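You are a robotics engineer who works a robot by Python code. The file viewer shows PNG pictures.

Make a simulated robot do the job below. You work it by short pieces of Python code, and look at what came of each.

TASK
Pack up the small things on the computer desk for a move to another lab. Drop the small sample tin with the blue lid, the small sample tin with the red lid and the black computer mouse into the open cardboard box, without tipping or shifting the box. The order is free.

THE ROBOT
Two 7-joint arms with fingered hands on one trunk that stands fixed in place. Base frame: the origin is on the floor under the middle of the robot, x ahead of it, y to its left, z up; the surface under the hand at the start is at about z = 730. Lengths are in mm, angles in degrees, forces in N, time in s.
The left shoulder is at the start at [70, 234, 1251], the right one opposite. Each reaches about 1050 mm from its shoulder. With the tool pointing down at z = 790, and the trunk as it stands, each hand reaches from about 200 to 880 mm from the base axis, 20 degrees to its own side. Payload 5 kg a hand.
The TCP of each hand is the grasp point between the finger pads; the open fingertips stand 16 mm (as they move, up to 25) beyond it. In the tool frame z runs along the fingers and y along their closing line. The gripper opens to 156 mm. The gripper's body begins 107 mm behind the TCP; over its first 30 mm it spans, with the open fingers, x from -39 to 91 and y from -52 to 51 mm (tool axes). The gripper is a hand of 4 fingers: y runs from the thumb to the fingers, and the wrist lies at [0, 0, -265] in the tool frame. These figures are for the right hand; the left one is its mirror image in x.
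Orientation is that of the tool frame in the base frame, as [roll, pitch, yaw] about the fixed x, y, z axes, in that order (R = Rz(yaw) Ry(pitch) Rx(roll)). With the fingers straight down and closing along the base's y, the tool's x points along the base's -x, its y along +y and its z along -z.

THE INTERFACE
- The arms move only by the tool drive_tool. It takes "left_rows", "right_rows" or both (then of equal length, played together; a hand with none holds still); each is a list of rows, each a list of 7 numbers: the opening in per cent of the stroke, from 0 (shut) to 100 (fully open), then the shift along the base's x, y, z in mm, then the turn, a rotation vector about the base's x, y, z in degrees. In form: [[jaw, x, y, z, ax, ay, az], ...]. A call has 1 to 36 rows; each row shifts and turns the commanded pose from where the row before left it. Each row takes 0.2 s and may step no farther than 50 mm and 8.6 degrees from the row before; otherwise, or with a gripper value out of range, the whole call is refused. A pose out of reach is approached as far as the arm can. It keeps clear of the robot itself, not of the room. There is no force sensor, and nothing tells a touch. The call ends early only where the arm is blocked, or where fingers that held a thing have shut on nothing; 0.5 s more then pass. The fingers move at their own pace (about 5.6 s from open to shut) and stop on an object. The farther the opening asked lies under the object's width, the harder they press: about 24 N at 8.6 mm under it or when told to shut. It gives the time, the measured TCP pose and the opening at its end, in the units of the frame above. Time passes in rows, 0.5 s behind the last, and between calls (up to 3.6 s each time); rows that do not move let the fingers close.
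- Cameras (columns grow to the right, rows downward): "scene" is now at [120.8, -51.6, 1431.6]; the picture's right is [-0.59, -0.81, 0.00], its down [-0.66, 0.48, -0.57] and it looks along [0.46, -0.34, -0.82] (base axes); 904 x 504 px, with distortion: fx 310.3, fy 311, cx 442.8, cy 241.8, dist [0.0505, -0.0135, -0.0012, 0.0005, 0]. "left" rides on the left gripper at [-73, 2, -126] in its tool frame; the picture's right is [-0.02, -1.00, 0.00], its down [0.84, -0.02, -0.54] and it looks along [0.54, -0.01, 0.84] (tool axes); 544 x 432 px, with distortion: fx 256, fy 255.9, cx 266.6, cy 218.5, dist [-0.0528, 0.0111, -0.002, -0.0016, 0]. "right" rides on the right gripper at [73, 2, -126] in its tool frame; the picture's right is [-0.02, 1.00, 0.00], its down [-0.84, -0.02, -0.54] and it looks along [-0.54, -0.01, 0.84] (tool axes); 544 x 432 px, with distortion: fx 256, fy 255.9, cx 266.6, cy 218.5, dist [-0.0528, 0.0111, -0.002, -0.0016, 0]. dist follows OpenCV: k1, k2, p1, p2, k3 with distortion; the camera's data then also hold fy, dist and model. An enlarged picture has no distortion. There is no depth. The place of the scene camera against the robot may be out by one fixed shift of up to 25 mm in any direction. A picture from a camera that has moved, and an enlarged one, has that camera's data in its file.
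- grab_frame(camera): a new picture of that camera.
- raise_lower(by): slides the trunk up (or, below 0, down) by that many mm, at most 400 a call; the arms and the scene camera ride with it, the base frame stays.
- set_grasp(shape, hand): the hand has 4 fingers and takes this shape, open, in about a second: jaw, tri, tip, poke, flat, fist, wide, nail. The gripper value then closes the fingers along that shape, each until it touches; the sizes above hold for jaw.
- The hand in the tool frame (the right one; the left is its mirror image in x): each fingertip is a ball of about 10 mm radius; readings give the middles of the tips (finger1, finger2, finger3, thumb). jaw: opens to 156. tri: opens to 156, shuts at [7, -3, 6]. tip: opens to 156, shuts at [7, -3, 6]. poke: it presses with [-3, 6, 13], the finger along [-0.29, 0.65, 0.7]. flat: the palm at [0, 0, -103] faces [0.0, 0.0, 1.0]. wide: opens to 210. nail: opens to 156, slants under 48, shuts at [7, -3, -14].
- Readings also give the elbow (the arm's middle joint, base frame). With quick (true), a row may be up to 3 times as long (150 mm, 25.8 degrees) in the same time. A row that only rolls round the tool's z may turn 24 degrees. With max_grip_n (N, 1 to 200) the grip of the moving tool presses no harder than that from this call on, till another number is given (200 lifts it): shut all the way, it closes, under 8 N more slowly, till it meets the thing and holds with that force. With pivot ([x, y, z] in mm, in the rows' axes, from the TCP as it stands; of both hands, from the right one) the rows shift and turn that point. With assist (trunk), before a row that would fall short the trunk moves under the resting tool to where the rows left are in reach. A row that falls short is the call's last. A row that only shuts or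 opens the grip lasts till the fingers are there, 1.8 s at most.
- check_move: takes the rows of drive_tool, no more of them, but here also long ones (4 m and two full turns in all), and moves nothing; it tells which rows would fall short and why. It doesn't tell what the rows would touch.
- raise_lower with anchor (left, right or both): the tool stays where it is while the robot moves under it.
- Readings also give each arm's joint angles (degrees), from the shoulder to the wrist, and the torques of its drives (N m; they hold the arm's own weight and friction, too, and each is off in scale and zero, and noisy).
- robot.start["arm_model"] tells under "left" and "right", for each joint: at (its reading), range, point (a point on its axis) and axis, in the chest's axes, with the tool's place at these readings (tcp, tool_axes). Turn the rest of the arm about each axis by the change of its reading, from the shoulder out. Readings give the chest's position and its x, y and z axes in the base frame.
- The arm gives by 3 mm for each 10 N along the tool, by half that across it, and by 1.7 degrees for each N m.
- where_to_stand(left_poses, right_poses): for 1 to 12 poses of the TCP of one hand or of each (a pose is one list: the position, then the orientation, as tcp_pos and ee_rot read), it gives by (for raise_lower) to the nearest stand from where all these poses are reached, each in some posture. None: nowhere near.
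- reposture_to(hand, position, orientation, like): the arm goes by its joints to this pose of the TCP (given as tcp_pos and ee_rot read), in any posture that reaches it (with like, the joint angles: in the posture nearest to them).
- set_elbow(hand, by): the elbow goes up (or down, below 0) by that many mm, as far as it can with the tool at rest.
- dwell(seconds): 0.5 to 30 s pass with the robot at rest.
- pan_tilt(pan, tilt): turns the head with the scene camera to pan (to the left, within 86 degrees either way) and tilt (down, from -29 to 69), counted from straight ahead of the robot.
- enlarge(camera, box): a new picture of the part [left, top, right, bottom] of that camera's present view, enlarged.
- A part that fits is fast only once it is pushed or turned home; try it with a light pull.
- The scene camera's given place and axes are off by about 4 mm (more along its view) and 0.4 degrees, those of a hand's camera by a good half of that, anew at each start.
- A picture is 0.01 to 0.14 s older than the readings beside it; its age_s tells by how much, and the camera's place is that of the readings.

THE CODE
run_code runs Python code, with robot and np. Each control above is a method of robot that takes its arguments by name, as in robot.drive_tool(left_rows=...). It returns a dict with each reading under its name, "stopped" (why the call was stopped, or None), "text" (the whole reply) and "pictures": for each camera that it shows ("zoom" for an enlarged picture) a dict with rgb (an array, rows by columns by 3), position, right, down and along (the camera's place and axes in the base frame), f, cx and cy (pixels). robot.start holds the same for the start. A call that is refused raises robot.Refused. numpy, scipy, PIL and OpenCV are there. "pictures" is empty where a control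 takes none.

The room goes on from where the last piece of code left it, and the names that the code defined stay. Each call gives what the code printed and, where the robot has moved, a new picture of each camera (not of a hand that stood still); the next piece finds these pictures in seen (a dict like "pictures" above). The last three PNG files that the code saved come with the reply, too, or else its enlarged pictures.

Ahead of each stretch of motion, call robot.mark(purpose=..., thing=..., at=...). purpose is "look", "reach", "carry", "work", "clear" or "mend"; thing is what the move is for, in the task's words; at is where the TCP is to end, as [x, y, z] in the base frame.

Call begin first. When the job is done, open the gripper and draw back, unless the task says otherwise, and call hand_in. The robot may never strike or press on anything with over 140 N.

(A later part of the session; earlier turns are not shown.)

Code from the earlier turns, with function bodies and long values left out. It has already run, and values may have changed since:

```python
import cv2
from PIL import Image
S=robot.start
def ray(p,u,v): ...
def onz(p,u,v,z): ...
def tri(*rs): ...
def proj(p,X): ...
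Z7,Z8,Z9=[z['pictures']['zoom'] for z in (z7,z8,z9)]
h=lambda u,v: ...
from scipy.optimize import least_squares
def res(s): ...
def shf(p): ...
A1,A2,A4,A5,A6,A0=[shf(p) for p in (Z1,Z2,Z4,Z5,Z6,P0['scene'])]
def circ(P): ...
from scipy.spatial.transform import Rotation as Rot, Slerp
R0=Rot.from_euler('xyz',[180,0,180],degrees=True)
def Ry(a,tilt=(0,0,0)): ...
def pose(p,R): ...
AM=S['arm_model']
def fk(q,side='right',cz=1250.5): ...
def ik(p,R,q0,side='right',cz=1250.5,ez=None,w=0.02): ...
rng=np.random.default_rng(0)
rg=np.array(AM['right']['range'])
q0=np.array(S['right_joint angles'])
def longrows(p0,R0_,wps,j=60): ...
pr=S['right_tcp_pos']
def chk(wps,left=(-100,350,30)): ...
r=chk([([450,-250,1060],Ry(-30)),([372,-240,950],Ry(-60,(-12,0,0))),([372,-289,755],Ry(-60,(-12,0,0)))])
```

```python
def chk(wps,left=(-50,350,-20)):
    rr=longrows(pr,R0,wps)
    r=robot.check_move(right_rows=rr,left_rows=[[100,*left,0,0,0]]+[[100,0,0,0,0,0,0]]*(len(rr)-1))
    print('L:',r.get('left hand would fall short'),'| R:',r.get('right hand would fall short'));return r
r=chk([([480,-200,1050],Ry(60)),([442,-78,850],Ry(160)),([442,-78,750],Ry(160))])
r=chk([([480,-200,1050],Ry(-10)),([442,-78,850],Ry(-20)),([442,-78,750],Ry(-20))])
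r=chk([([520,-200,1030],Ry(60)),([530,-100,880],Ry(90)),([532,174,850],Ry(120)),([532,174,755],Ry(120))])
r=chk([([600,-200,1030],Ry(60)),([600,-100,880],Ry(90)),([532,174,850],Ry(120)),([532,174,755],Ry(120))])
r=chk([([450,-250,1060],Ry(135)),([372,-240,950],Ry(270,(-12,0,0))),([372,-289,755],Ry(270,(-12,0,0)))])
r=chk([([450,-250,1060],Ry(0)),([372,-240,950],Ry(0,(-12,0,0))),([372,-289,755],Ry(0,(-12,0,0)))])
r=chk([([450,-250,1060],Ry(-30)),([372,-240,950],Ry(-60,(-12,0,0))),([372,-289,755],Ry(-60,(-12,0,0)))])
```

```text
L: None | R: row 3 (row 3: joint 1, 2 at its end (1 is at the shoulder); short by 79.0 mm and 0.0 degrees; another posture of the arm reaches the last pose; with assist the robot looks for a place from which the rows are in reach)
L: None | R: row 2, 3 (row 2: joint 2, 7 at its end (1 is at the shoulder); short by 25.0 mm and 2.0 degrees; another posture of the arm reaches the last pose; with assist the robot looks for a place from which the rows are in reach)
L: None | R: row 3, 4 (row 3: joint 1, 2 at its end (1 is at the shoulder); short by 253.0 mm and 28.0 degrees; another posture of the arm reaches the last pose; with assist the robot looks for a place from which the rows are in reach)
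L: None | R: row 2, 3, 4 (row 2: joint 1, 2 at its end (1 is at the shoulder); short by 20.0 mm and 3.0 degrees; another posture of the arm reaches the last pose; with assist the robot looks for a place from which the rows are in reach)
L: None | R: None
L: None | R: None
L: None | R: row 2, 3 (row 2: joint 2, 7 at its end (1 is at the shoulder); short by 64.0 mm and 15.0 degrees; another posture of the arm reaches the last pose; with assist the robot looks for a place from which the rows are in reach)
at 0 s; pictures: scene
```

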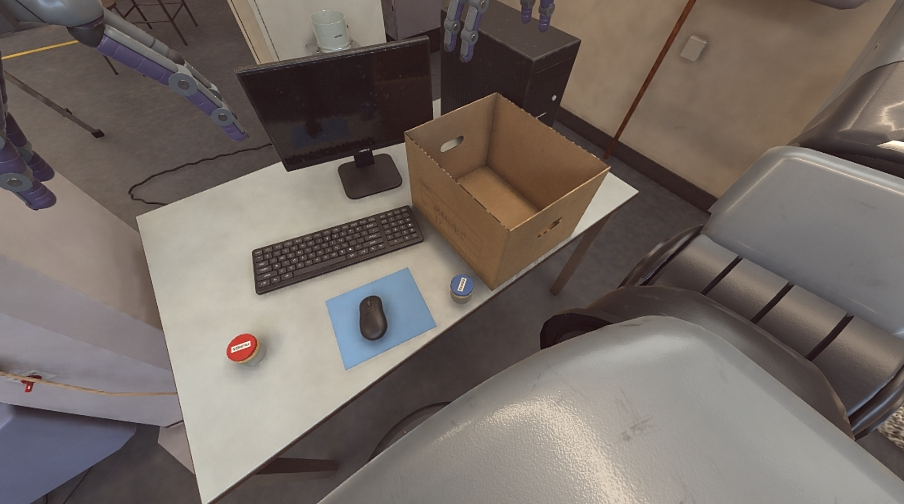

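```python
for tgt,ya,ez,tl in [([500,-230,1120],45,1230,0),([510,-220,1110],50,1220,5),([510,-200,1110],60,1200,10)]:
    q1,e,pts=ik(np.array(tgt),Ry(ya,(tl,0,0)),np.array([70,50,-50,100,-100,105,60.]),ez=ez,w=0.002)
    print(q1,e,pts[3])
    for s in np.linspace(0,1,7):
        P,R,pts=fk(q0+(q1-q0)*s);print('  ',P.round(0),R.as_matrix()[:,2],pts[3].round(0))
```

```text
[ 78.07  63.7  -58.51 110.31 -87.74 111.28  90.58] 3.5435295365298194e-05 [ 249.74 -535.51 1230.  ]
   [ 551. -479. 1213.] [ 0. -0. -1.] [ 129. -521. 1445.]
   [ 504. -511. 1181.] [-0.01  0.08 -1.  ] [  86. -554. 1395.]
   [ 481. -498. 1139.] [-0.03  0.17 -0.99] [  72. -576. 1334.]
   [ 479. -449. 1106.] [-0.06  0.22 -0.97] [  88. -584. 1276.]
   [ 489. -379. 1093.] [-0.09  0.22 -0.97] [ 130. -580. 1234.]
   [ 498. -302. 1100.] [-0.08  0.14 -0.99] [ 188. -564. 1217.]
   [ 500. -230. 1120.] [-0.  0. -1.] [ 250. -536. 1230.]
[ 74.31  64.09 -56.21 109.12 -86.32 107.25  84.22] 2.988956368493951e-05 [ 245.7  -537.04 1220.  ]
   [ 551. -479. 1213.] [ 0. -0. -1.] [ 129. -521. 1445.]
   [ 508. -510. 1180.] [-0.    0.08 -1.  ] [  87. -554. 1395.]
   [ 487. -498. 1138.] [-0.02  0.17 -0.98] [  73. -575. 1335.]
   [ 487. -450. 1104.] [-0.04  0.24 -0.97] [  88. -584. 1277.]
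   [ 498. -379. 1088.] [-0.06  0.25 -0.97] [ 128. -580. 1233.]
   [ 508. -298. 1092.] [-0.06  0.2  -0.98] [ 184. -564. 1212.]
   [ 510. -220. 1110.] [-0.    0.09 -1.  ] [ 246. -537. 1220.]
[ 67.59  62.41 -49.14 109.26 -85.55 105.89  75.07] 2.7290622370704243e-05 [ 248.32 -532.82 1200.  ]
   [ 551. -479. 1213.] [ 0. -0. -1.] [ 129. -521. 1445.]
   [ 511. -505. 1179.] [-0.    0.09 -1.  ] [  90. -555. 1394.]
   [ 493. -490. 1137.] [-0.01  0.18 -0.98] [  77. -576. 1333.]
   [ 493. -441. 1104.] [-0.03  0.26 -0.97] [  92. -584. 1273.]
   [ 503. -368. 1088.] [-0.05  0.28 -0.96] [ 130. -580. 1226.]
   [ 511. -284. 1092.] [-0.05  0.26 -0.97] [ 186. -562. 1200.]
   [ 510. -200. 1110.] [-0.    0.17 -0.98] [ 248. -533. 1200.]
at 0 s; pictures: none, as the robot has not moved
```

```python
def show(r):
    global last
    last=r
    for k in ('stopped','t','right_tcp_pos','right_ee_rot','right_grip_width','right_fingertips','right_joint angles','right_elbow','left_tcp_pos','chest position'):
        if k in r: print(k,r[k])
tgt=[515,-220,1110];RR=Ry(45,(5,0,0))
q1,e,pts=ik(np.array(tgt),RR,np.array([70,50,-50,100,-100,105,60.]),ez=1235,w=0.002)
robot.mark(purpose='reach',thing='small sample tin with the red lid',at=[532,174,757])
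r=robot.reposture_to(hand='right',position=tgt,orientation=pose(tgt,RR)[3:],like=[float(x) for x in q1])
show(r)
```

```text
stopped None
t 5.1
right_tcp_pos [515.9, -219.9, 1109.2]
right_ee_rot [176.4, 3.5, -135.3]
right_grip_width 155.9
right_fingertips [[22.2, 86.7, 5.9], [-21.6, 87.1, 6.3], [-21.5, -86.9, 5.4], [22.0, -87.0, 5.5]]
right_joint angles [78.4, 64.7, -61.2, 108.5, -85.1, 105.4, 89.0]
right_elbow [243.9, -540.7, 1230.4]
left_tcp_pos [532.0, 51.2, 1227.0]
chest position [-0.3, 0.8, 1250.4]
at 5 s; pictures: scene, right
```

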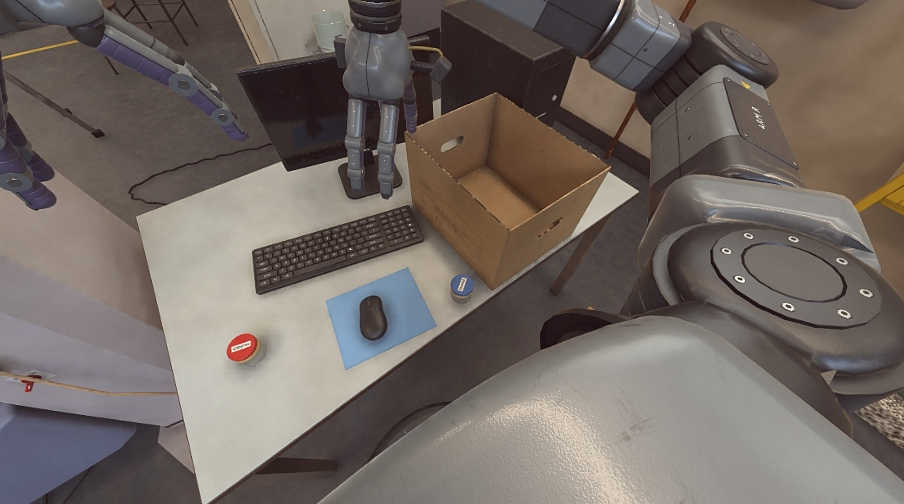

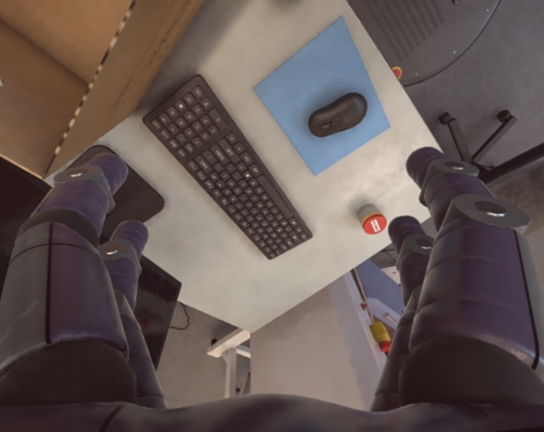

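```python
PR1=seen['right'];PS1=shf(seen['scene'])
print('red thing on machine',tri(ray(PS1,30,381),ray(PR1,364,305)))
print('red lid',proj(PR1,[531.7,173.6,782.5]),onz(PR1,374.5,224,782.5))
def cur(r=None):
    r=r or last
    return np.array(r['right_tcp_pos']),Rot.from_euler('xyz',r['right_ee_rot'],degrees=True)
def chk(wps,left=None,j=55):
    rr=longrows(*cur(),wps,j)
    kw={} if left is None else dict(left_rows=[[100,*left,0,0,0]]+[[100,0,0,0,0,0,0]]*(len(rr)-1))
    r=robot.check_move(right_rows=rr,**kw)
    print('L:',r.get('left hand would fall short'),'| R:',r.get('right hand would fall short'));return r
T=(-15,0,0)
r=chk([([525,-50,920],Ry(80)),([532,174,850],Ry(110)),([532,174,755],Ry(110)),([532,174,850],Ry(110)),([540,-250,1050],Ry(150)),([580,-500,1050],Ry(180)),([580,-500,760],Ry(180)),([580,-500,1050],Ry(180)),([480,-250,1050],Ry(170)),([442,-78,850],Ry(160)),([442,-78,750],Ry(160)),([442,-78,850],Ry(160)),([480,-250,1050],Ry(170)),([520,-500,1050],Ry(180)),([520,-500,755],Ry(180)),([520,-500,1050],Ry(180)),([420,-250,1050],Ry(240,T)),([372,-237,950],Ry(270,T)),([372,-289,755],Ry(270,T))],left=(-50,350,-20))
z=robot.enlarge(camera='scene',box=[300,0,700,210])
```

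```text
red thing on machine (array([790.9, 601.2, 677.4]), [2.8, 2.8])
red lid [373.97 225.14] [528.93 171.58 782.5 ]
Traceback (most recent call last):
  File "code13", line 14, in <module>
    r=chk([([525,-50,920],Ry(80)),([532,174,850],Ry(110)),([532,174,755],Ry(110)),([532,174,850],Ry(110)),([540,-250,1050],Ry(150)),([580,-500,1050],Ry(180)),([580,-500,760],Ry(180)),([580,-500,1050],Ry(180)),([480,-250,1050],Ry(170)),([442,-78,850],Ry(160)),([442,-78,750],Ry(160)),([442,-78,850],Ry(160)),([480,-250,1050],Ry(170)),([520,-500,1050],Ry(180)),([520,-500,755],Ry(180)),([520,-500,1050],Ry(180)),([420,-250,1050],Ry(240,T)),([372,-237,950],Ry(270,T)),([372,-289,755],Ry(270,T))],left=(-50,350,-20))
  File "code13", line 11, in chk
    r=robot.check_move(right_rows=rr,**kw)
Refused: row 17 goes too far
at 5 s; pictures: scene
```

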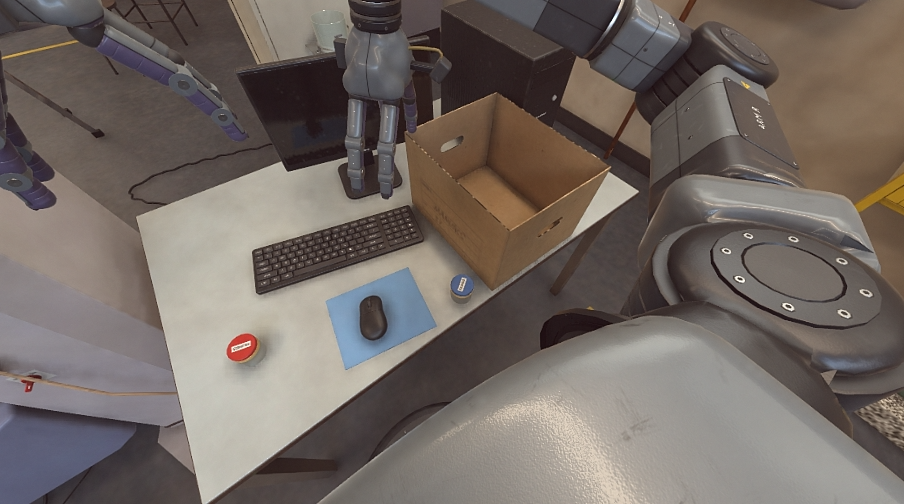

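```python
r=chk([([525,-50,920],Ry(80)),([532,174,850],Ry(110)),([532,174,755],Ry(110)),([532,174,850],Ry(110)),([540,-250,1050],Ry(150)),([580,-500,1050],Ry(180)),([580,-500,760],Ry(180)),([580,-500,1050],Ry(180)),([480,-250,1050],Ry(170)),([442,-78,850],Ry(160)),([442,-78,750],Ry(160))],left=(-50,350,-20))
z=robot.enlarge(camera='scene',box=[300,0,700,210])
z=robot.enlarge(camera='right',box=[230,240,420,410])
```

```text
L: None | R: None
at 5 s; pictures: scene, 051_zoom.png, 052_zoom.png
```

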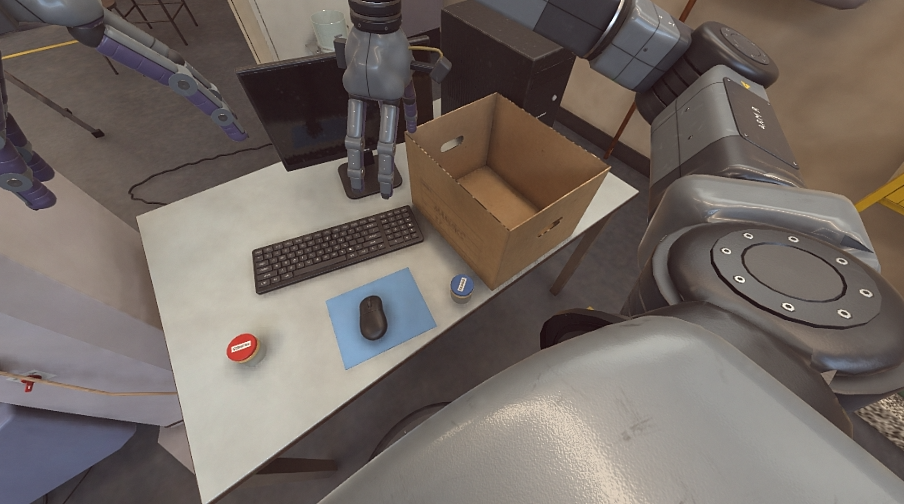

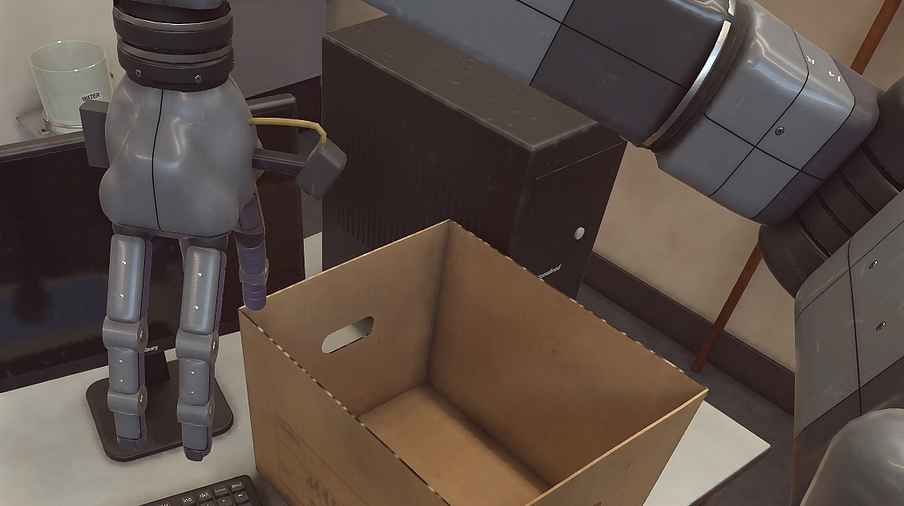

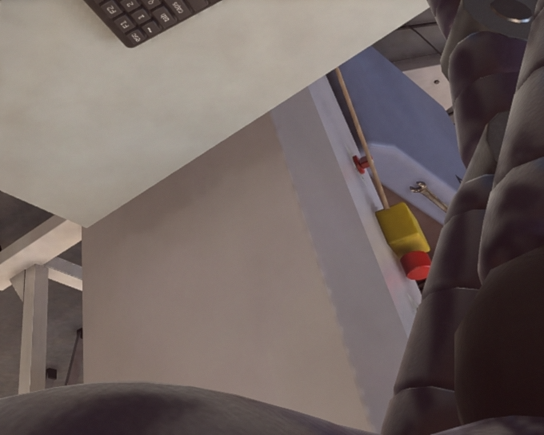

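```python
from scipy.ndimage import gaussian_filter1d
def plan(p0,Ra,wps,vmax=40,wmax=8.0,blend=35,acc=14):
    """corner-rounded path with a trapezoid speed profile; returns poses per row"""
    P=[np.array(p0,float)]+[np.array(w[0],float) for w in wps];Rs=[Ra]+[w[1] for w in wps]
    L=[max(np.linalg.norm(P[i+1]-P[i]),np.degrees((Rs[i+1]*Rs[i].inv()).magnitude())*vmax/wmax,1e-3) for i in range(len(wps))]
    s=np.r_[0,np.cumsum(L)];n=max(int(s[-1]),4);ss=np.linspace(0,s[-1],n+1)
    X=np.c_[[np.interp(ss,s,[p[k] for p in P]) for k in range(3)]].T
    Q=Slerp(s,Rot.concatenate(Rs))(np.clip(ss,0,s[-1])).as_quat()
    for i in range(1,len(Q)):
        if Q[i]@Q[i-1]<0:Q[i]=-Q[i]
    D=np.c_[X,Q]
    if blend and len(wps)>1:
        E=np.r_[2*D[0]-D[:0:-1],D,2*D[-1]-D[-2::-1]];D=gaussian_filter1d(E,blend,axis=0,truncate=2.5)[n:2*n+1]
    N=1
    while True:
        v=np.array([min(vmax,acc*(i+.7),acc*(N-i-.3)) for i in range(N)])
        if v.sum()>=s[-1]:break
        N+=1
    t=np.cumsum(v)/v.sum()*s[-1]
    out=np.c_[[np.interp(t,ss,D[:,k]) for k in range(7)]].T
    res=[(o[:3],Rot.from_quat(o[3:])) for o in out];res[-1]=(P[-1],Rs[-1])
    return res
def mkrows(p0,Ra,poses,jaw):
    rr=longrows(p0,Ra,poses,jaw)
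    for x in rr: assert np.linalg.norm(x[1:4])<=50 and np.linalg.norm(x[4:])<=8.6,x
    return rr
CMD=[np.array(tgt,float),RR]
def go(wps,jaw,left=None,extra={},**kw):
    ps=plan(CMD[0],CMD[1],wps,**kw);rr=mkrows(CMD[0],CMD[1],ps,jaw);print(len(rr),'rows');assert len(rr)<=36
    a=dict(right_rows=rr,**extra)
    if left is not None: a['left_rows']=left+[[100,0,0,0,0,0,0]]*(len(rr)-len(left))
    r=robot.drive_tool(**a);show(r)
    if r['stopped'] is None: CMD[0],CMD[1]=ps[-1]
    else: CMD[0],CMD[1]=cur(r);print(r['text'])
    print('err',cur(r)[0]-CMD[0],(cur(r)[1]*CMD[1].inv()).as_rotvec(degrees=True))
    return r
lp=np.array(last['left_tcp_pos'])
lrows=mkrows(lp,R0,plan(lp,R0,[(lp+[-50,350,-20],R0)],vmax=48,acc=20),100)
robot.mark(purpose='reach',thing='small sample tin with the red lid',at=[532,174,757])
r=go([([522,-70,980],Ry(75)),([532,174,850],Ry(110))],52,left=lrows,vmax=36,acc=9,blend=60)
```

```text
17 rows
stopped None
t 8.9
right_tcp_pos [532.1, 174.8, 849.4]
right_ee_rot [179.9, 0.1, -70.0]
right_grip_width 80.7
right_fingertips [[21.9, 49.7, 7.0], [-21.7, 49.6, 7.9], [-22.4, -49.4, 7.8], [22.3, -50.6, 5.4]]
right_joint angles [70.7, 4.7, -84.1, 72.9, -109.4, 88.2, 47.4]
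right_elbow [404.0, -231.8, 1134.7]
left_tcp_pos [481.7, 400.5, 1207.3]
chest position [-0.4, 1.1, 1250.0]
err [ 0.1  0.8 -0.6] [0.06 0.13 0.  ]
at 9 s; pictures: scene, right, left
```

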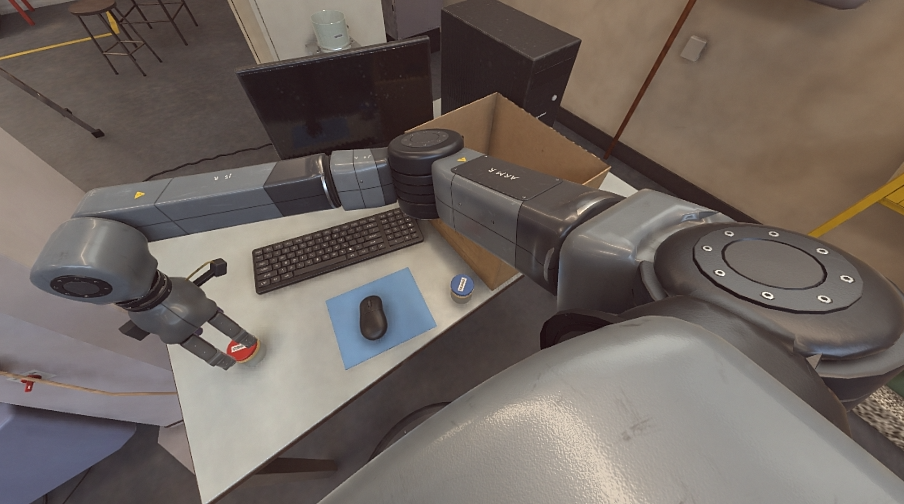

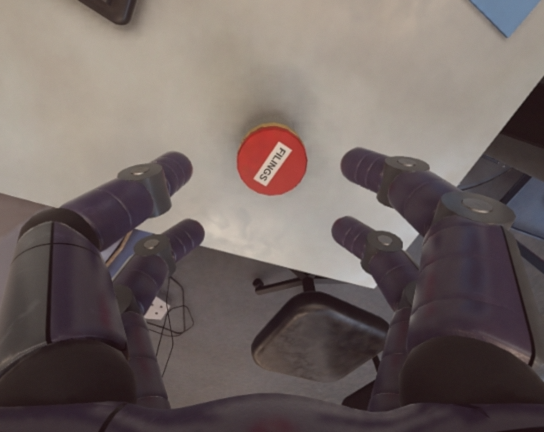

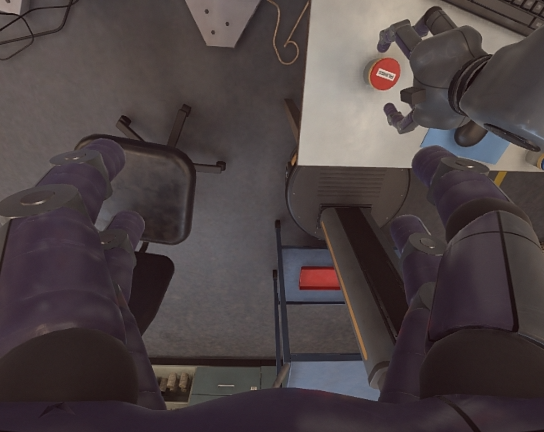

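```python
def lidfit(p,col,z,near):
    a=p['rgb'].astype(int)
    m=((a[...,0]-a[...,1]>55)&(a[...,0]-a[...,2]>55)&(a[...,1]-a[...,2]<25)) if col=='red' else ((a[...,2]-a[...,0]>18)&(a[...,2]-a[...,1]>12))
    cs,_=cv2.findContours(m.astype(np.uint8),cv2.RETR_EXTERNAL,cv2.CHAIN_APPROX_NONE)
    uv=proj(p,near);cs=[c for c in cs if cv2.contourArea(c)>150]
    c=min(cs,key=lambda c:np.linalg.norm(c[:,0].mean(0)-uv))
    return circ([onz(p,u,v,z) for u,v in cv2.convexHull(c)[:,0]])
print(lidfit(seen['right'],'red',782,[532,174,782]),onz(seen['right'],272.5,163,782.5))
print(lidfit(seen['left'],'red',782,[532,174,782]))
print(tri(ray(seen['right'],272.5,163),ray(seen['left'],385.5,74),ray(A4,387,228)))
```

```text
(array([527.71, 173.37]), np.float64(56.297474187420626)) [526.93 172.95 782.5 ]
(array([533.24, 173.92]), np.float64(56.2277050318227))
(array([530.4, 172.8, 784.6]), [3.2, 3.1, 0.2])
at 9 s; pictures: none, as the robot has not moved
```

```python
robot.mark(purpose='reach',thing='small sample tin with the red lid',at=[530,173.3,760])
r=go([([530,173.3,760],Ry(110))],52,vmax=25,acc=9)
r=robot.drive_tool(right_rows=[[0,0,0,0,0,0,0]],max_grip_n=20);show(r)
```

```text
6 rows
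stopped None
t 10.4
right_tcp_pos [531.9, 173.3, 759.7]
right_ee_rot [179.9, 0.2, -70.0]
right_grip_width 80.7
right_fingertips [[21.9, 49.7, 7.0], [-21.7, 49.6, 7.9], [-22.4, -49.4, 7.8], [22.3, -50.6, 5.4]]
right_joint angles [65.2, 3.1, -88.1, 66.7, -112.9, 80.8, 45.1]
right_elbow [391.6, -219.0, 1104.9]
left_tcp_pos [481.8, 400.6, 1207.3]
chest position [-0.3, 0.8, 1250.6]
err [ 1.9  0.  -0.3] [0.15 0.16 0.  ]
stopped None
t 12.9
right_tcp_pos [531.9, 173.0, 759.7]
right_ee_rot [-180.0, 0.2, -70.1]
right_grip_width 32.6
right_fingertips [[22.2, 24.8, 5.6], [-22.1, 25.2, 6.4], [-22.2, -25.2, 5.6], [22.5, -24.0, 6.4]]
right_joint angles [65.2, 3.1, -88.1, 66.8, -113.0, 80.8, 45.2]
right_elbow [391.6, -219.0, 1104.9]
left_tcp_pos [481.7, 400.6, 1207.3]
chest position [-0.3, 0.7, 1250.6]
at 13 s; pictures: scene, right
```

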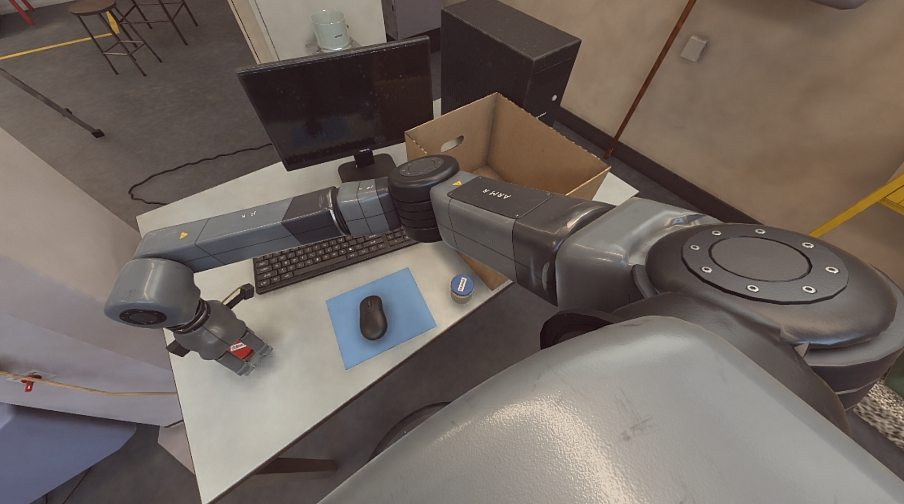

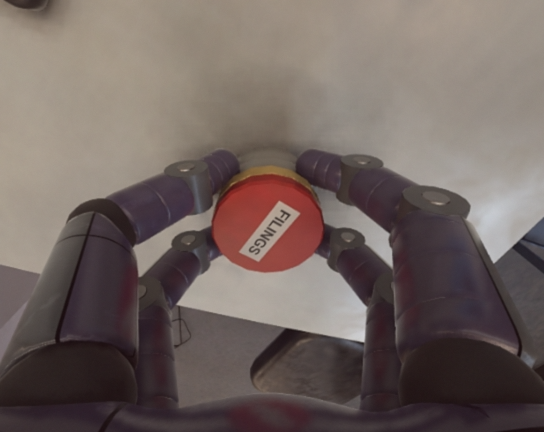

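```python
GR=seen['right'];PSg=shf(seen['scene']);qg=last['right_joint angles']
robot.mark(purpose='carry',thing='small sample tin with the red lid',at=[605,-515,765])
r=go([([530,173,860],Ry(110)),([560,-230,1070],Ry(110)),([605,-515,1060],Ry(110))],0,vmax=40,acc=9,blend=40)
```

```text
26 rows
stopped None
t 18.6
right_tcp_pos [606.6, -514.5, 1060.1]
right_ee_rot [179.9, 0.1, -70.1]
right_grip_width 31.5
right_fingertips [[22.2, 24.8, 5.6], [-22.1, 25.2, 6.4], [-22.5, -23.5, 4.9], [22.6, -23.7, 5.9]]
right_joint angles [80.5, 74.6, -68.6, 77.6, -95.1, 101.6, -17.9]
right_elbow [191.5, -564.6, 1242.1]
left_tcp_pos [481.8, 400.2, 1207.3]
chest position [-0.2, 0.8, 1251.1]
err [1.6 0.5 0.1] [ 0.06  0.13 -0.1 ]
at 19 s; pictures: scene, right
```

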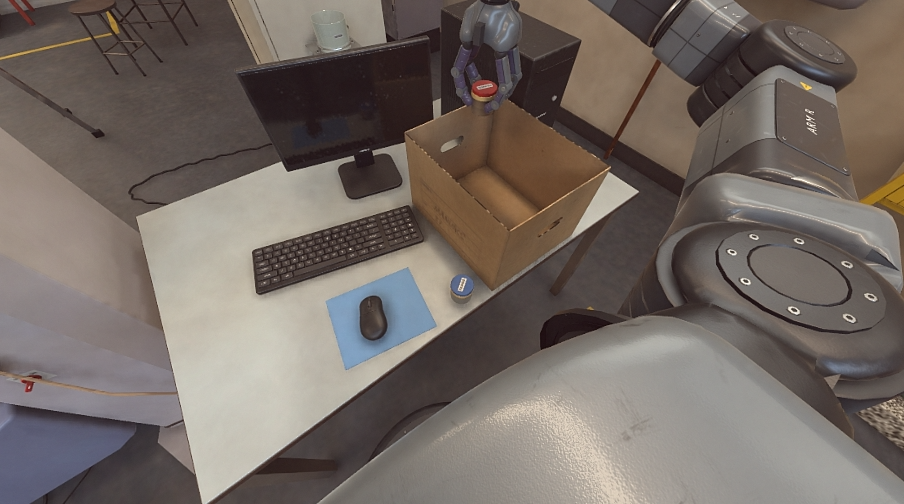

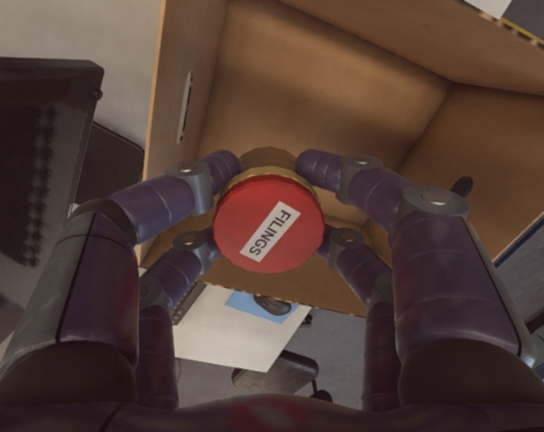

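```python
def overlay(p,name,segs,sc=2):
    im=cv2.resize(np.ascontiguousarray(p['rgb']),None,fx=sc,fy=sc,interpolation=cv2.INTER_CUBIC)
    for a,b in segs:
        for t in np.linspace(0,1,25):
            X=np.array(a)*(1-t)+np.array(b)*t;d=X-p['position']
            if d@p['along']/np.linalg.norm(d)<0.5: continue
            u,v=(proj(p,X)+.5)*sc-.5;cv2.circle(im,(int(round(u)),int(round(v))),1,(0,255,0),-1)
    Image.fromarray(im).save(name)
C=[(333,-358),(703,-358),(703,-656),(333,-656)]
BOX=[((*C[i],z),(*C[(i+1)%4],z)) for i in range(4) for z in (730,982)]
overlay(seen['right'],'a.png',BOX)
P_,R_,pts=fk(qg);print(pts.round(0))
overlay(PSg,'b.png',[(pts[i],pts[i+1]) for i in range(2,6)]+[(pts[6],P_)])
o,d=ray(seen['right'],452,84);print(tri((o,d),(np.array([337,-652,0.]),np.array([0,0,1.]))))
```

```text
[[  69. -156. 1251.]
 [  69. -233. 1251.]
 [ 165. -239. 1206.]
 [ 390. -219. 1104.]
 [ 473. -113. 1070.]
 [ 530.  173. 1024.]
 [ 530.  174.  969.]]
(array([ 336.1, -647.8,  738.8]), [4.2, 4.2])
at 19 s; pictures: a.png, b.png
```

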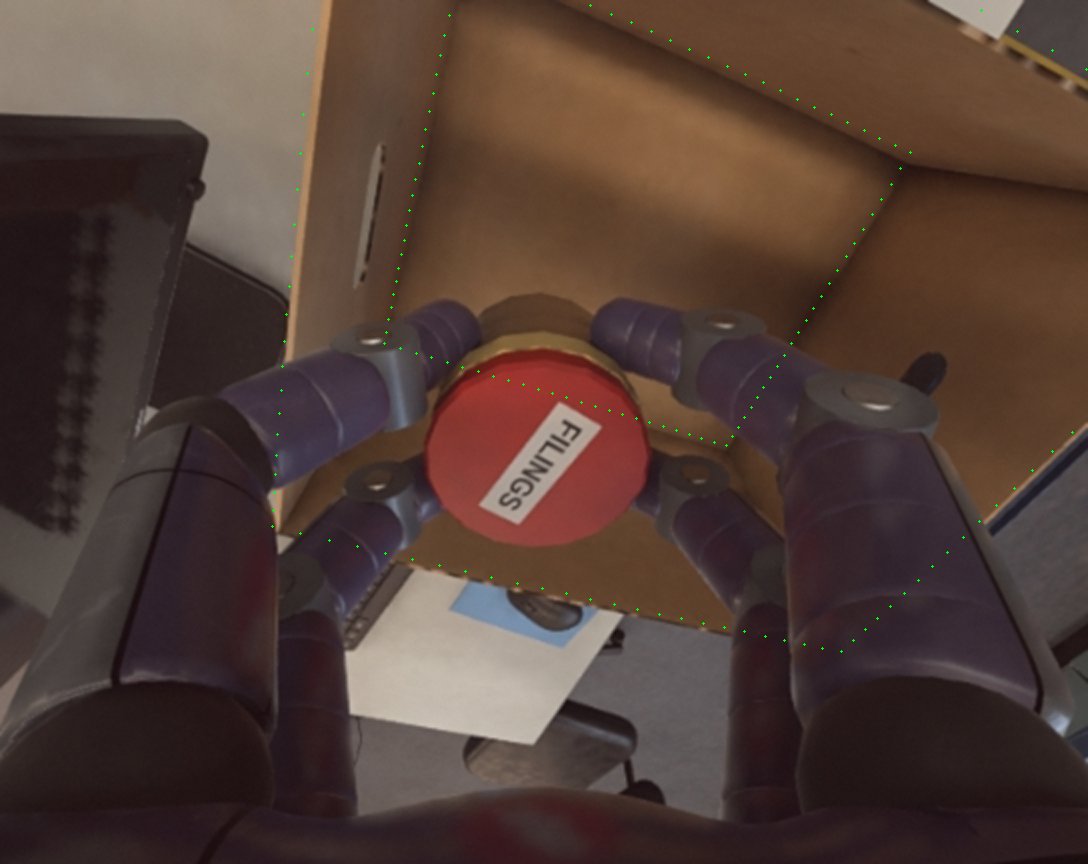

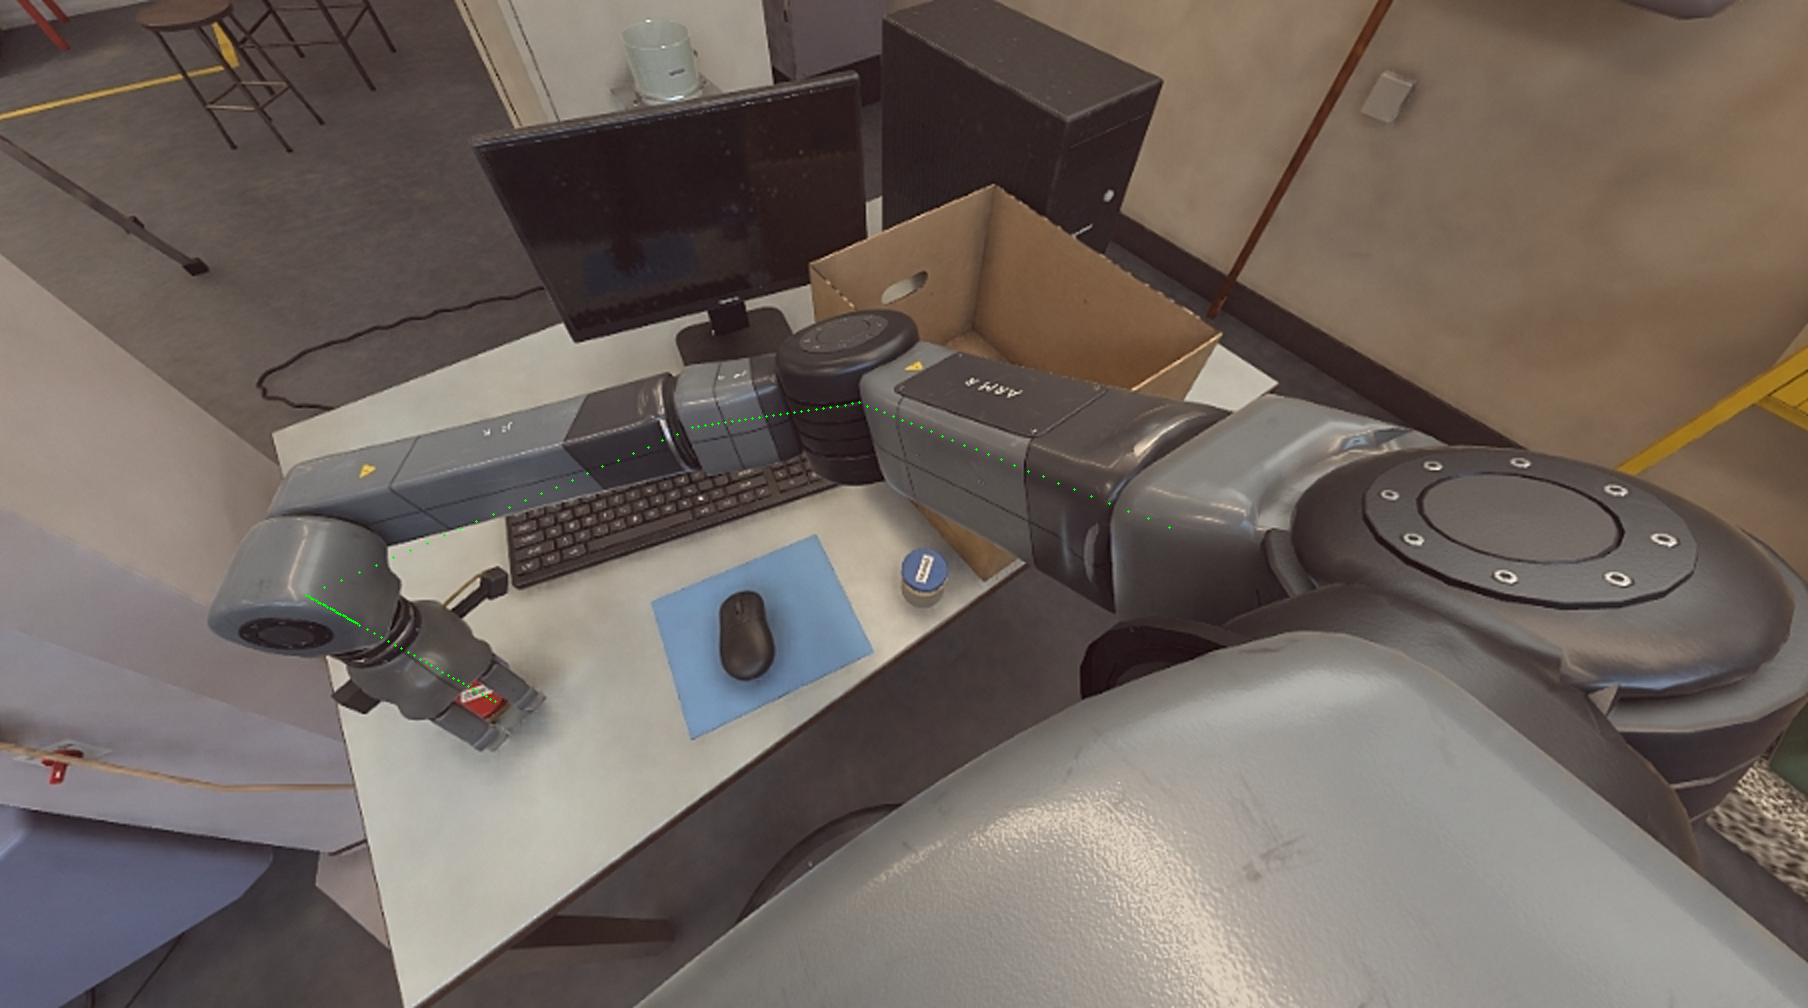

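```python
robot.mark(purpose='carry',thing='small sample tin with the red lid',at=[592,-530,765])
r=go([([592,-528,980],Ry(125)),([592,-530,765],Ry(135))],0,vmax=32,acc=7,blend=30)
```

```text
14 rows
stopped None
t 21.9
right_tcp_pos [591.3, -529.5, 762.7]
right_ee_rot [179.6, 0.2, -45.1]
right_grip_width 31.5
right_fingertips [[21.8, 24.0, 5.0], [-22.1, 25.2, 6.4], [-22.5, -23.5, 4.9], [22.6, -23.7, 5.9]]
right_joint angles [60.0, 70.8, -80.7, 69.7, -92.5, 69.1, -46.4]
right_elbow [197.5, -552.3, 1183.3]
left_tcp_pos [481.7, 400.2, 1207.4]
chest position [-0.3, 0.7, 1251.4]
err [-0.7  0.5 -2.3] [-0.14  0.42 -0.1 ]
at 22 s; pictures: scene, right
```

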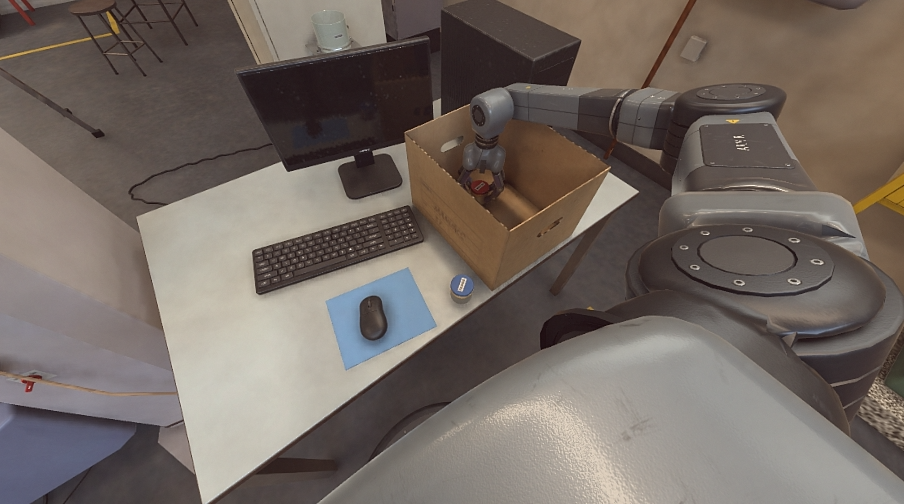

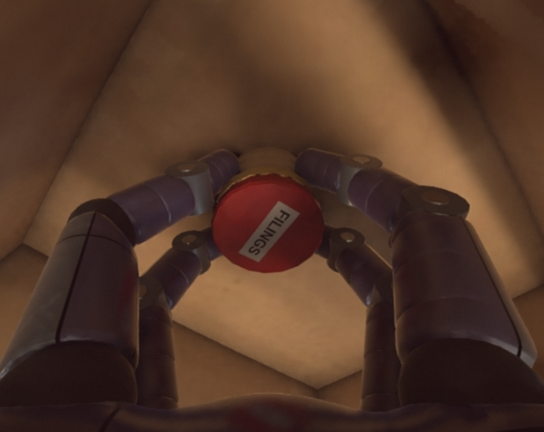

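```python
robot.mark(purpose='clear',thing='small sample tin with the red lid',at=[585,-520,1040])
r=robot.drive_tool(right_rows=[[42,0,0,0,0,0,0]]);show(r)
Image.fromarray(r['pictures']['right']['rgb']).save('a.png') if 'right' in r['pictures'] else None
wps=[([592,-530,1050],Ry(135)),([515,-280,1050],Ry(150)),([442,-78,845],Ry(160))]
ps=plan(CMD[0],CMD[1],wps,vmax=40,acc=10,blend=40);rr=mkrows(CMD[0],CMD[1],ps,42)
k=next(i for i,p in enumerate(ps) if p[0][2]>1000)+1
for x in rr[k:]: x[0]=62
r=robot.drive_tool(right_rows=rr[:k]);show(r);assert r['stopped'] is None
robot.mark(purpose='reach',thing='black computer mouse',at=[442,-78,751])
r=robot.drive_tool(right_rows=rr[k:]);show(r);assert r['stopped'] is None
CMD[0],CMD[1]=ps[-1]
```

```text
stopped None
t 23.1
right_tcp_pos [591.5, -529.5, 762.5]
right_ee_rot [179.7, 0.2, -45.2]
right_grip_width 65.6
right_fingertips [[22.5, 41.3, 6.0], [-22.1, 41.4, 6.1], [-22.2, -42.2, 6.1], [21.8, -41.6, 6.3]]
right_joint angles [60.0, 70.8, -80.7, 69.7, -92.6, 69.1, -46.3]
right_elbow [197.5, -552.3, 1183.3]
left_tcp_pos [481.7, 400.2, 1207.4]
chest position [-0.3, 0.7, 1251.4]
stopped None
t 25.3
right_tcp_pos [591.4, -527.6, 1005.4]
right_ee_rot [179.9, -0.1, -45.1]
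right_grip_width 66.0
right_fingertips [[22.5, 41.3, 6.0], [-22.1, 41.4, 6.1], [-22.2, -42.2, 6.1], [21.8, -41.6, 6.3]]
right_joint angles [74.3, 78.2, -68.8, 80.2, -94.2, 95.2, -43.7]
right_elbow [170.9, -573.8, 1237.7]
left_tcp_pos [483.6, 398.0, 1207.8]
chest position [-0.0, 0.4, 1251.4]
stopped None
t 29.2
right_tcp_pos [441.8, -78.3, 844.0]
right_ee_rot [179.8, -0.1, -20.1]
right_grip_width 95.5
right_fingertips [[21.9, 58.2, 6.2], [-21.9, 57.8, 6.4], [-23.1, -58.9, 6.0], [22.6, -57.9, 6.7]]
right_joint angles [64.5, 48.7, -82.4, 115.1, -110.2, 86.6, -4.1]
right_elbow [303.4, -475.4, 1144.7]
left_tcp_pos [483.3, 398.5, 1207.8]
chest position [-0.0, 0.7, 1251.5]
at 29 s; pictures: scene, right
```

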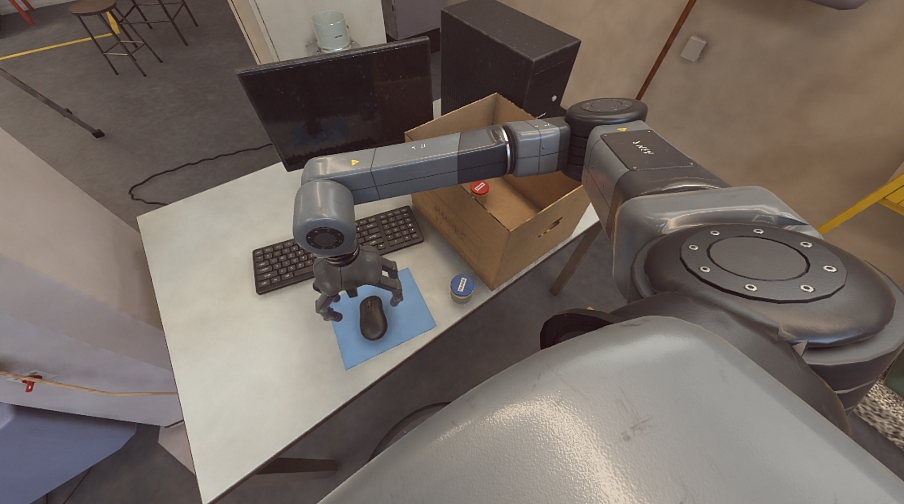

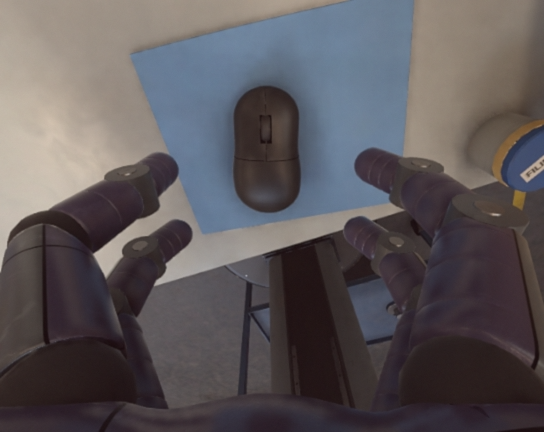

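```python
p=seen['right'];PM=p
print(tri(ray(p,131,55),ray(Z7,*h(739,460)),ray(A1,348,199)),tri(ray(p,202,234),ray(A1,405,395)))
for uv in [(266,85),(268,212),(233,175),(301,175),(233,120),(299,120)]: print(uv,onz(p,*uv,747))
print(tri(ray(p,267,161),ray(Z7,*h(746,169)),ray(A6,415,210)))
print('red in box',onz(shf(seen['scene']),480,187,786))
z=robot.enlarge(camera='right',box=[180,70,360,230])
z=robot.enlarge(camera='scene',box=[290,230,500,380])
```

```text
(array([553.7,  -6.5, 733.9]), [3.3, 2.5, 0.9]) (array([377.2,  25. , 736.6]), [0.3, 0.3])
(266, 85) [491.58 -98.18 747.  ]
(268, 212) [382.79 -57.42 747.  ]
(233, 175) [432.45 -41.71 747.  ]
(301, 175) [ 409.18 -100.83  747.  ]
(233, 120) [477.1  -62.89 747.  ]
(299, 120) [ 457.01 -114.13  747.  ]
(array([445.1, -79.6, 773.1]), [2.5, 2.8, 0.8])
red in box [ 594.2  -529.86  786.  ]
at 29 s; pictures: 067_zoom.png, 068_zoom.png
```

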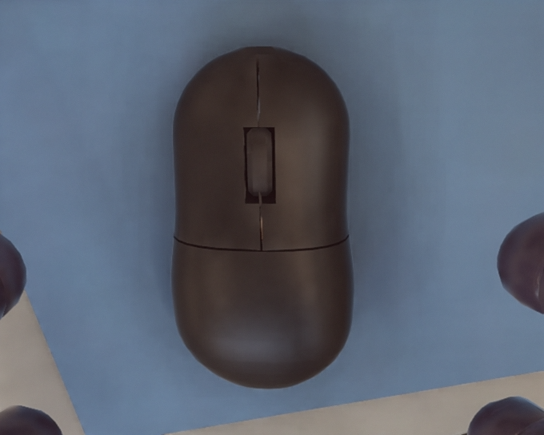

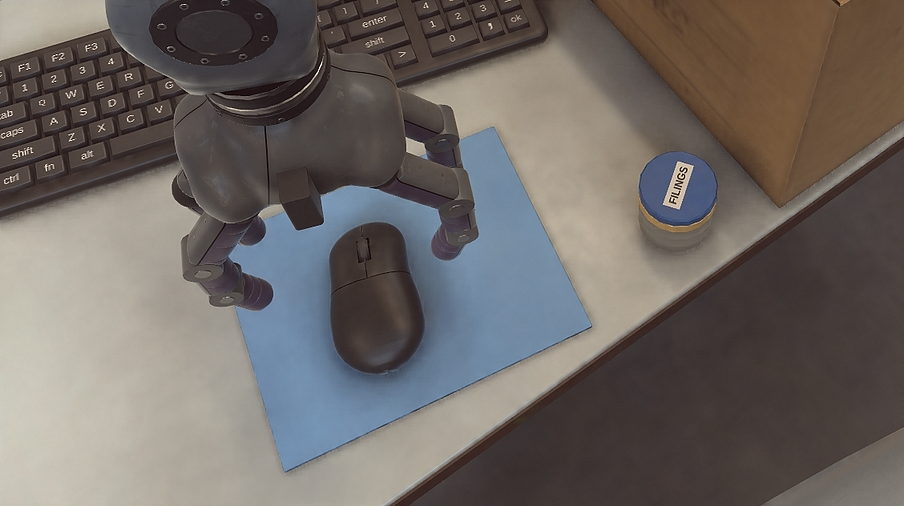

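```python
robot.mark(purpose='reach',thing='black computer mouse',at=[437,-76.5,751.5])
r=go([([437,-76.5,751.5],Ry(160))],58,vmax=25,acc=8)
assert r['stopped'] is None
r=robot.drive_tool(right_rows=[[0,0,0,0,0,0,0]],max_grip_n=15);show(r)
```

```text
7 rows
stopped None
t 31.0
right_tcp_pos [437.3, -76.4, 751.1]
right_ee_rot [179.8, -0.1, -20.1]
right_grip_width 90.1
right_fingertips [[21.9, 55.0, 6.4], [-22.5, 55.3, 6.1], [-22.2, -54.8, 6.6], [22.6, -55.5, 5.6]]
right_joint angles [59.4, 46.2, -88.0, 109.0, -117.1, 78.3, -4.6]
right_elbow [301.3, -464.5, 1115.4]
left_tcp_pos [483.2, 398.5, 1207.8]
chest position [-0.0, 0.7, 1251.3]
err [ 0.3  0.1 -0.4] [-0.22 -0.03 -0.1 ]
stopped None
t 33.3
right_tcp_pos [437.4, -76.1, 750.8]
right_ee_rot [179.8, -0.1, -20.1]
right_grip_width 28.7
right_fingertips [[22.1, 9.4, 0.2], [-22.4, 10.4, -1.1], [-22.1, -10.3, -0.6], [21.7, -13.6, 1.5]]
right_joint angles [59.3, 46.2, -88.0, 108.9, -117.1, 78.3, -4.6]
right_elbow [301.3, -464.5, 1115.4]
left_tcp_pos [484.1, 398.9, 1206.3]
chest position [0.1, 0.8, 1251.3]
at 33 s; pictures: scene, right
```

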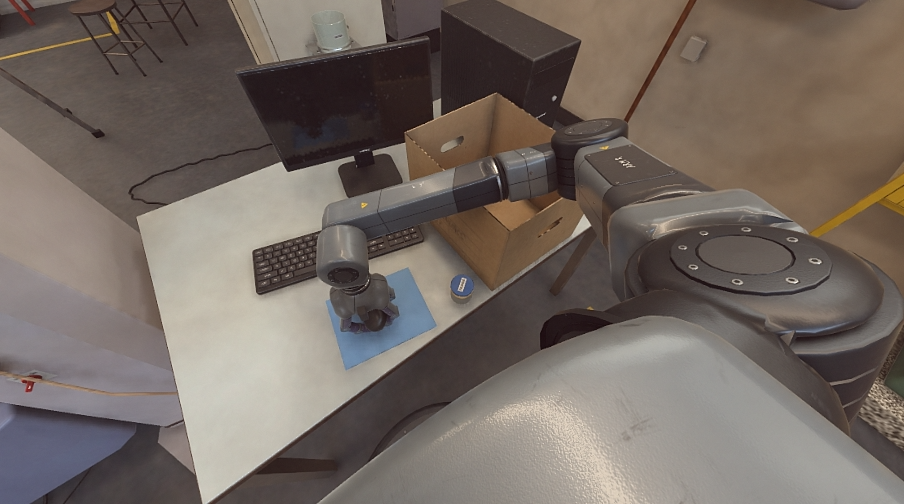

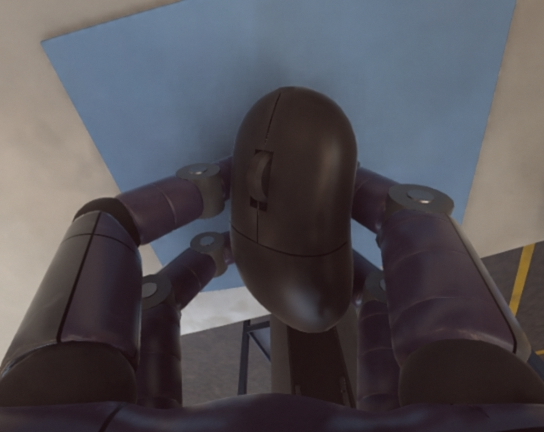

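```python
p=seen['right'];PM2=p
za=robot.enlarge(camera='scene',box=[315,275,425,350])
zb=robot.grab_frame(camera='left');PL=zb['pictures']['left']
uv=proj(PL,[437,-76,770]);print(uv)
zc=robot.enlarge(camera='left',box=[int(uv[0]-55),int(uv[1]-45),int(uv[0]+55),int(uv[1]+45)])
zd=robot.enlarge(camera='right',box=[130,70,450,350])
```

```text
[480.66 128.7 ]
at 33 s; pictures: 072_zoom.png, 074_zoom.png, 075_zoom.png
```

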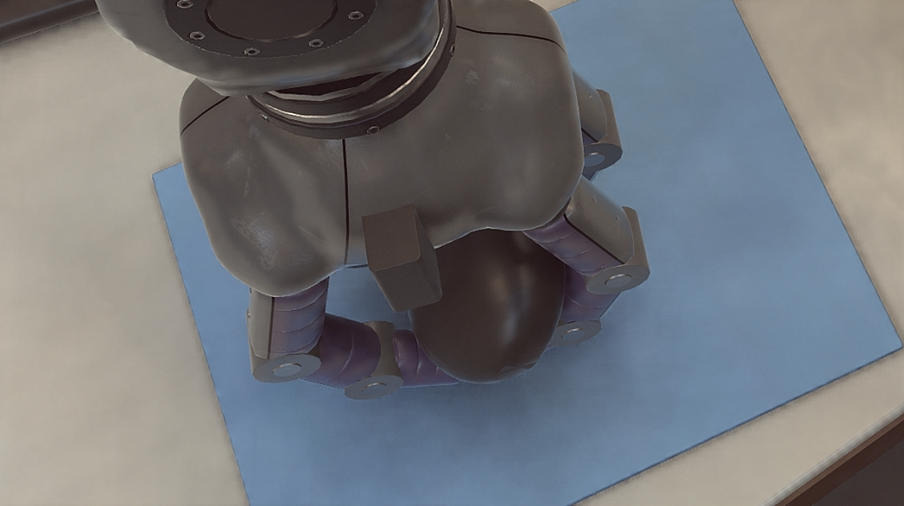

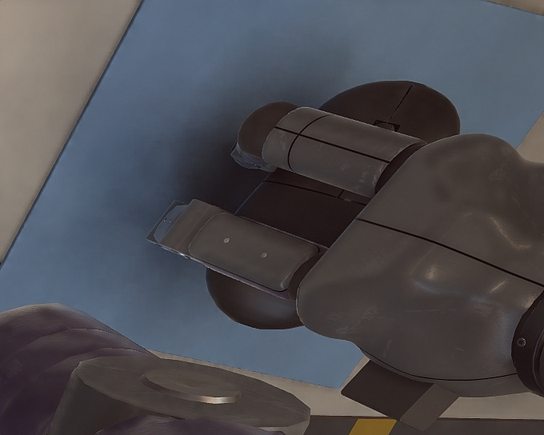

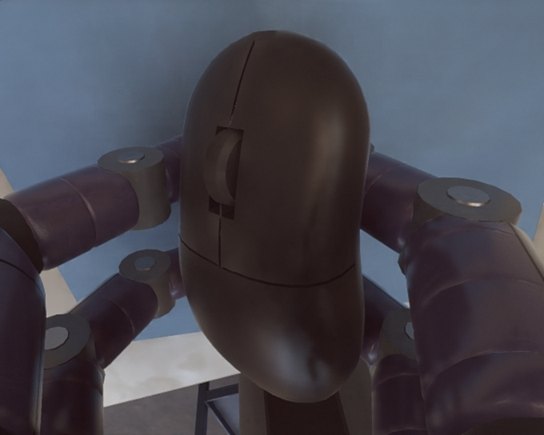

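```python
Za,Zc,Zd=[z['pictures']['zoom'] for z in (za,zc,zd)]
P_,R_=cur()
for n,a,b in [('front',(253,42),(411,84)),('slot',(230,128),(386,123))]:
    X,e=tri(ray(Zd,*a),ray(Zc,*b));print(n,X,e,R_.inv().apply(X-P_))
for zz in (775,782,790):
    X=onz(shf(Za),518,372,zz);print('rear',X,R_.inv().apply(X-P_))
    X=onz(Zd,275,31,zz);print('front',X,R_.inv().apply(X-P_))
    X=onz(Zd,305,402,zz);print('rear R',X,R_.inv().apply(X-P_))
print('pad',onz(shf(Za),152,174,731),onz(shf(Za),902,346,731))
```

```text
front [ 496.2 -102.9  777.5] [3.2, 3.2] [ 64.48   5.05 -26.57]
slot [482.  -91.4 788.3] [2.8, 2.8] [ 47.21  -0.83 -37.42]
rear [394.05 -75.24 775.  ] [-40.96  14.17 -24.22]
front [ 493.01 -108.65  775.  ] [ 63.45  11.55 -24.05]
rear R [347.39 -75.3  775.  ] [-84.76  30.26 -24.24]
rear [391.23 -74.96 782.  ] [-43.7   14.91 -31.22]
front [ 493.87 -108.26  782.  ] [ 64.14  10.9  -31.05]
rear R [358.29 -77.2  782.  ] [-73.86  28.33 -31.23]
rear [388.   -74.64 790.  ] [-46.83  15.75 -39.23]
front [ 494.85 -107.8   790.  ] [ 64.92  10.16 -39.05]
rear R [370.75 -79.37 790.  ] [-61.39  26.12 -39.22]
pad [556.4   -4.66 731.  ] [ 340.7  -190.56  731.  ]
at 33 s; pictures: none, as the robot has not moved
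```

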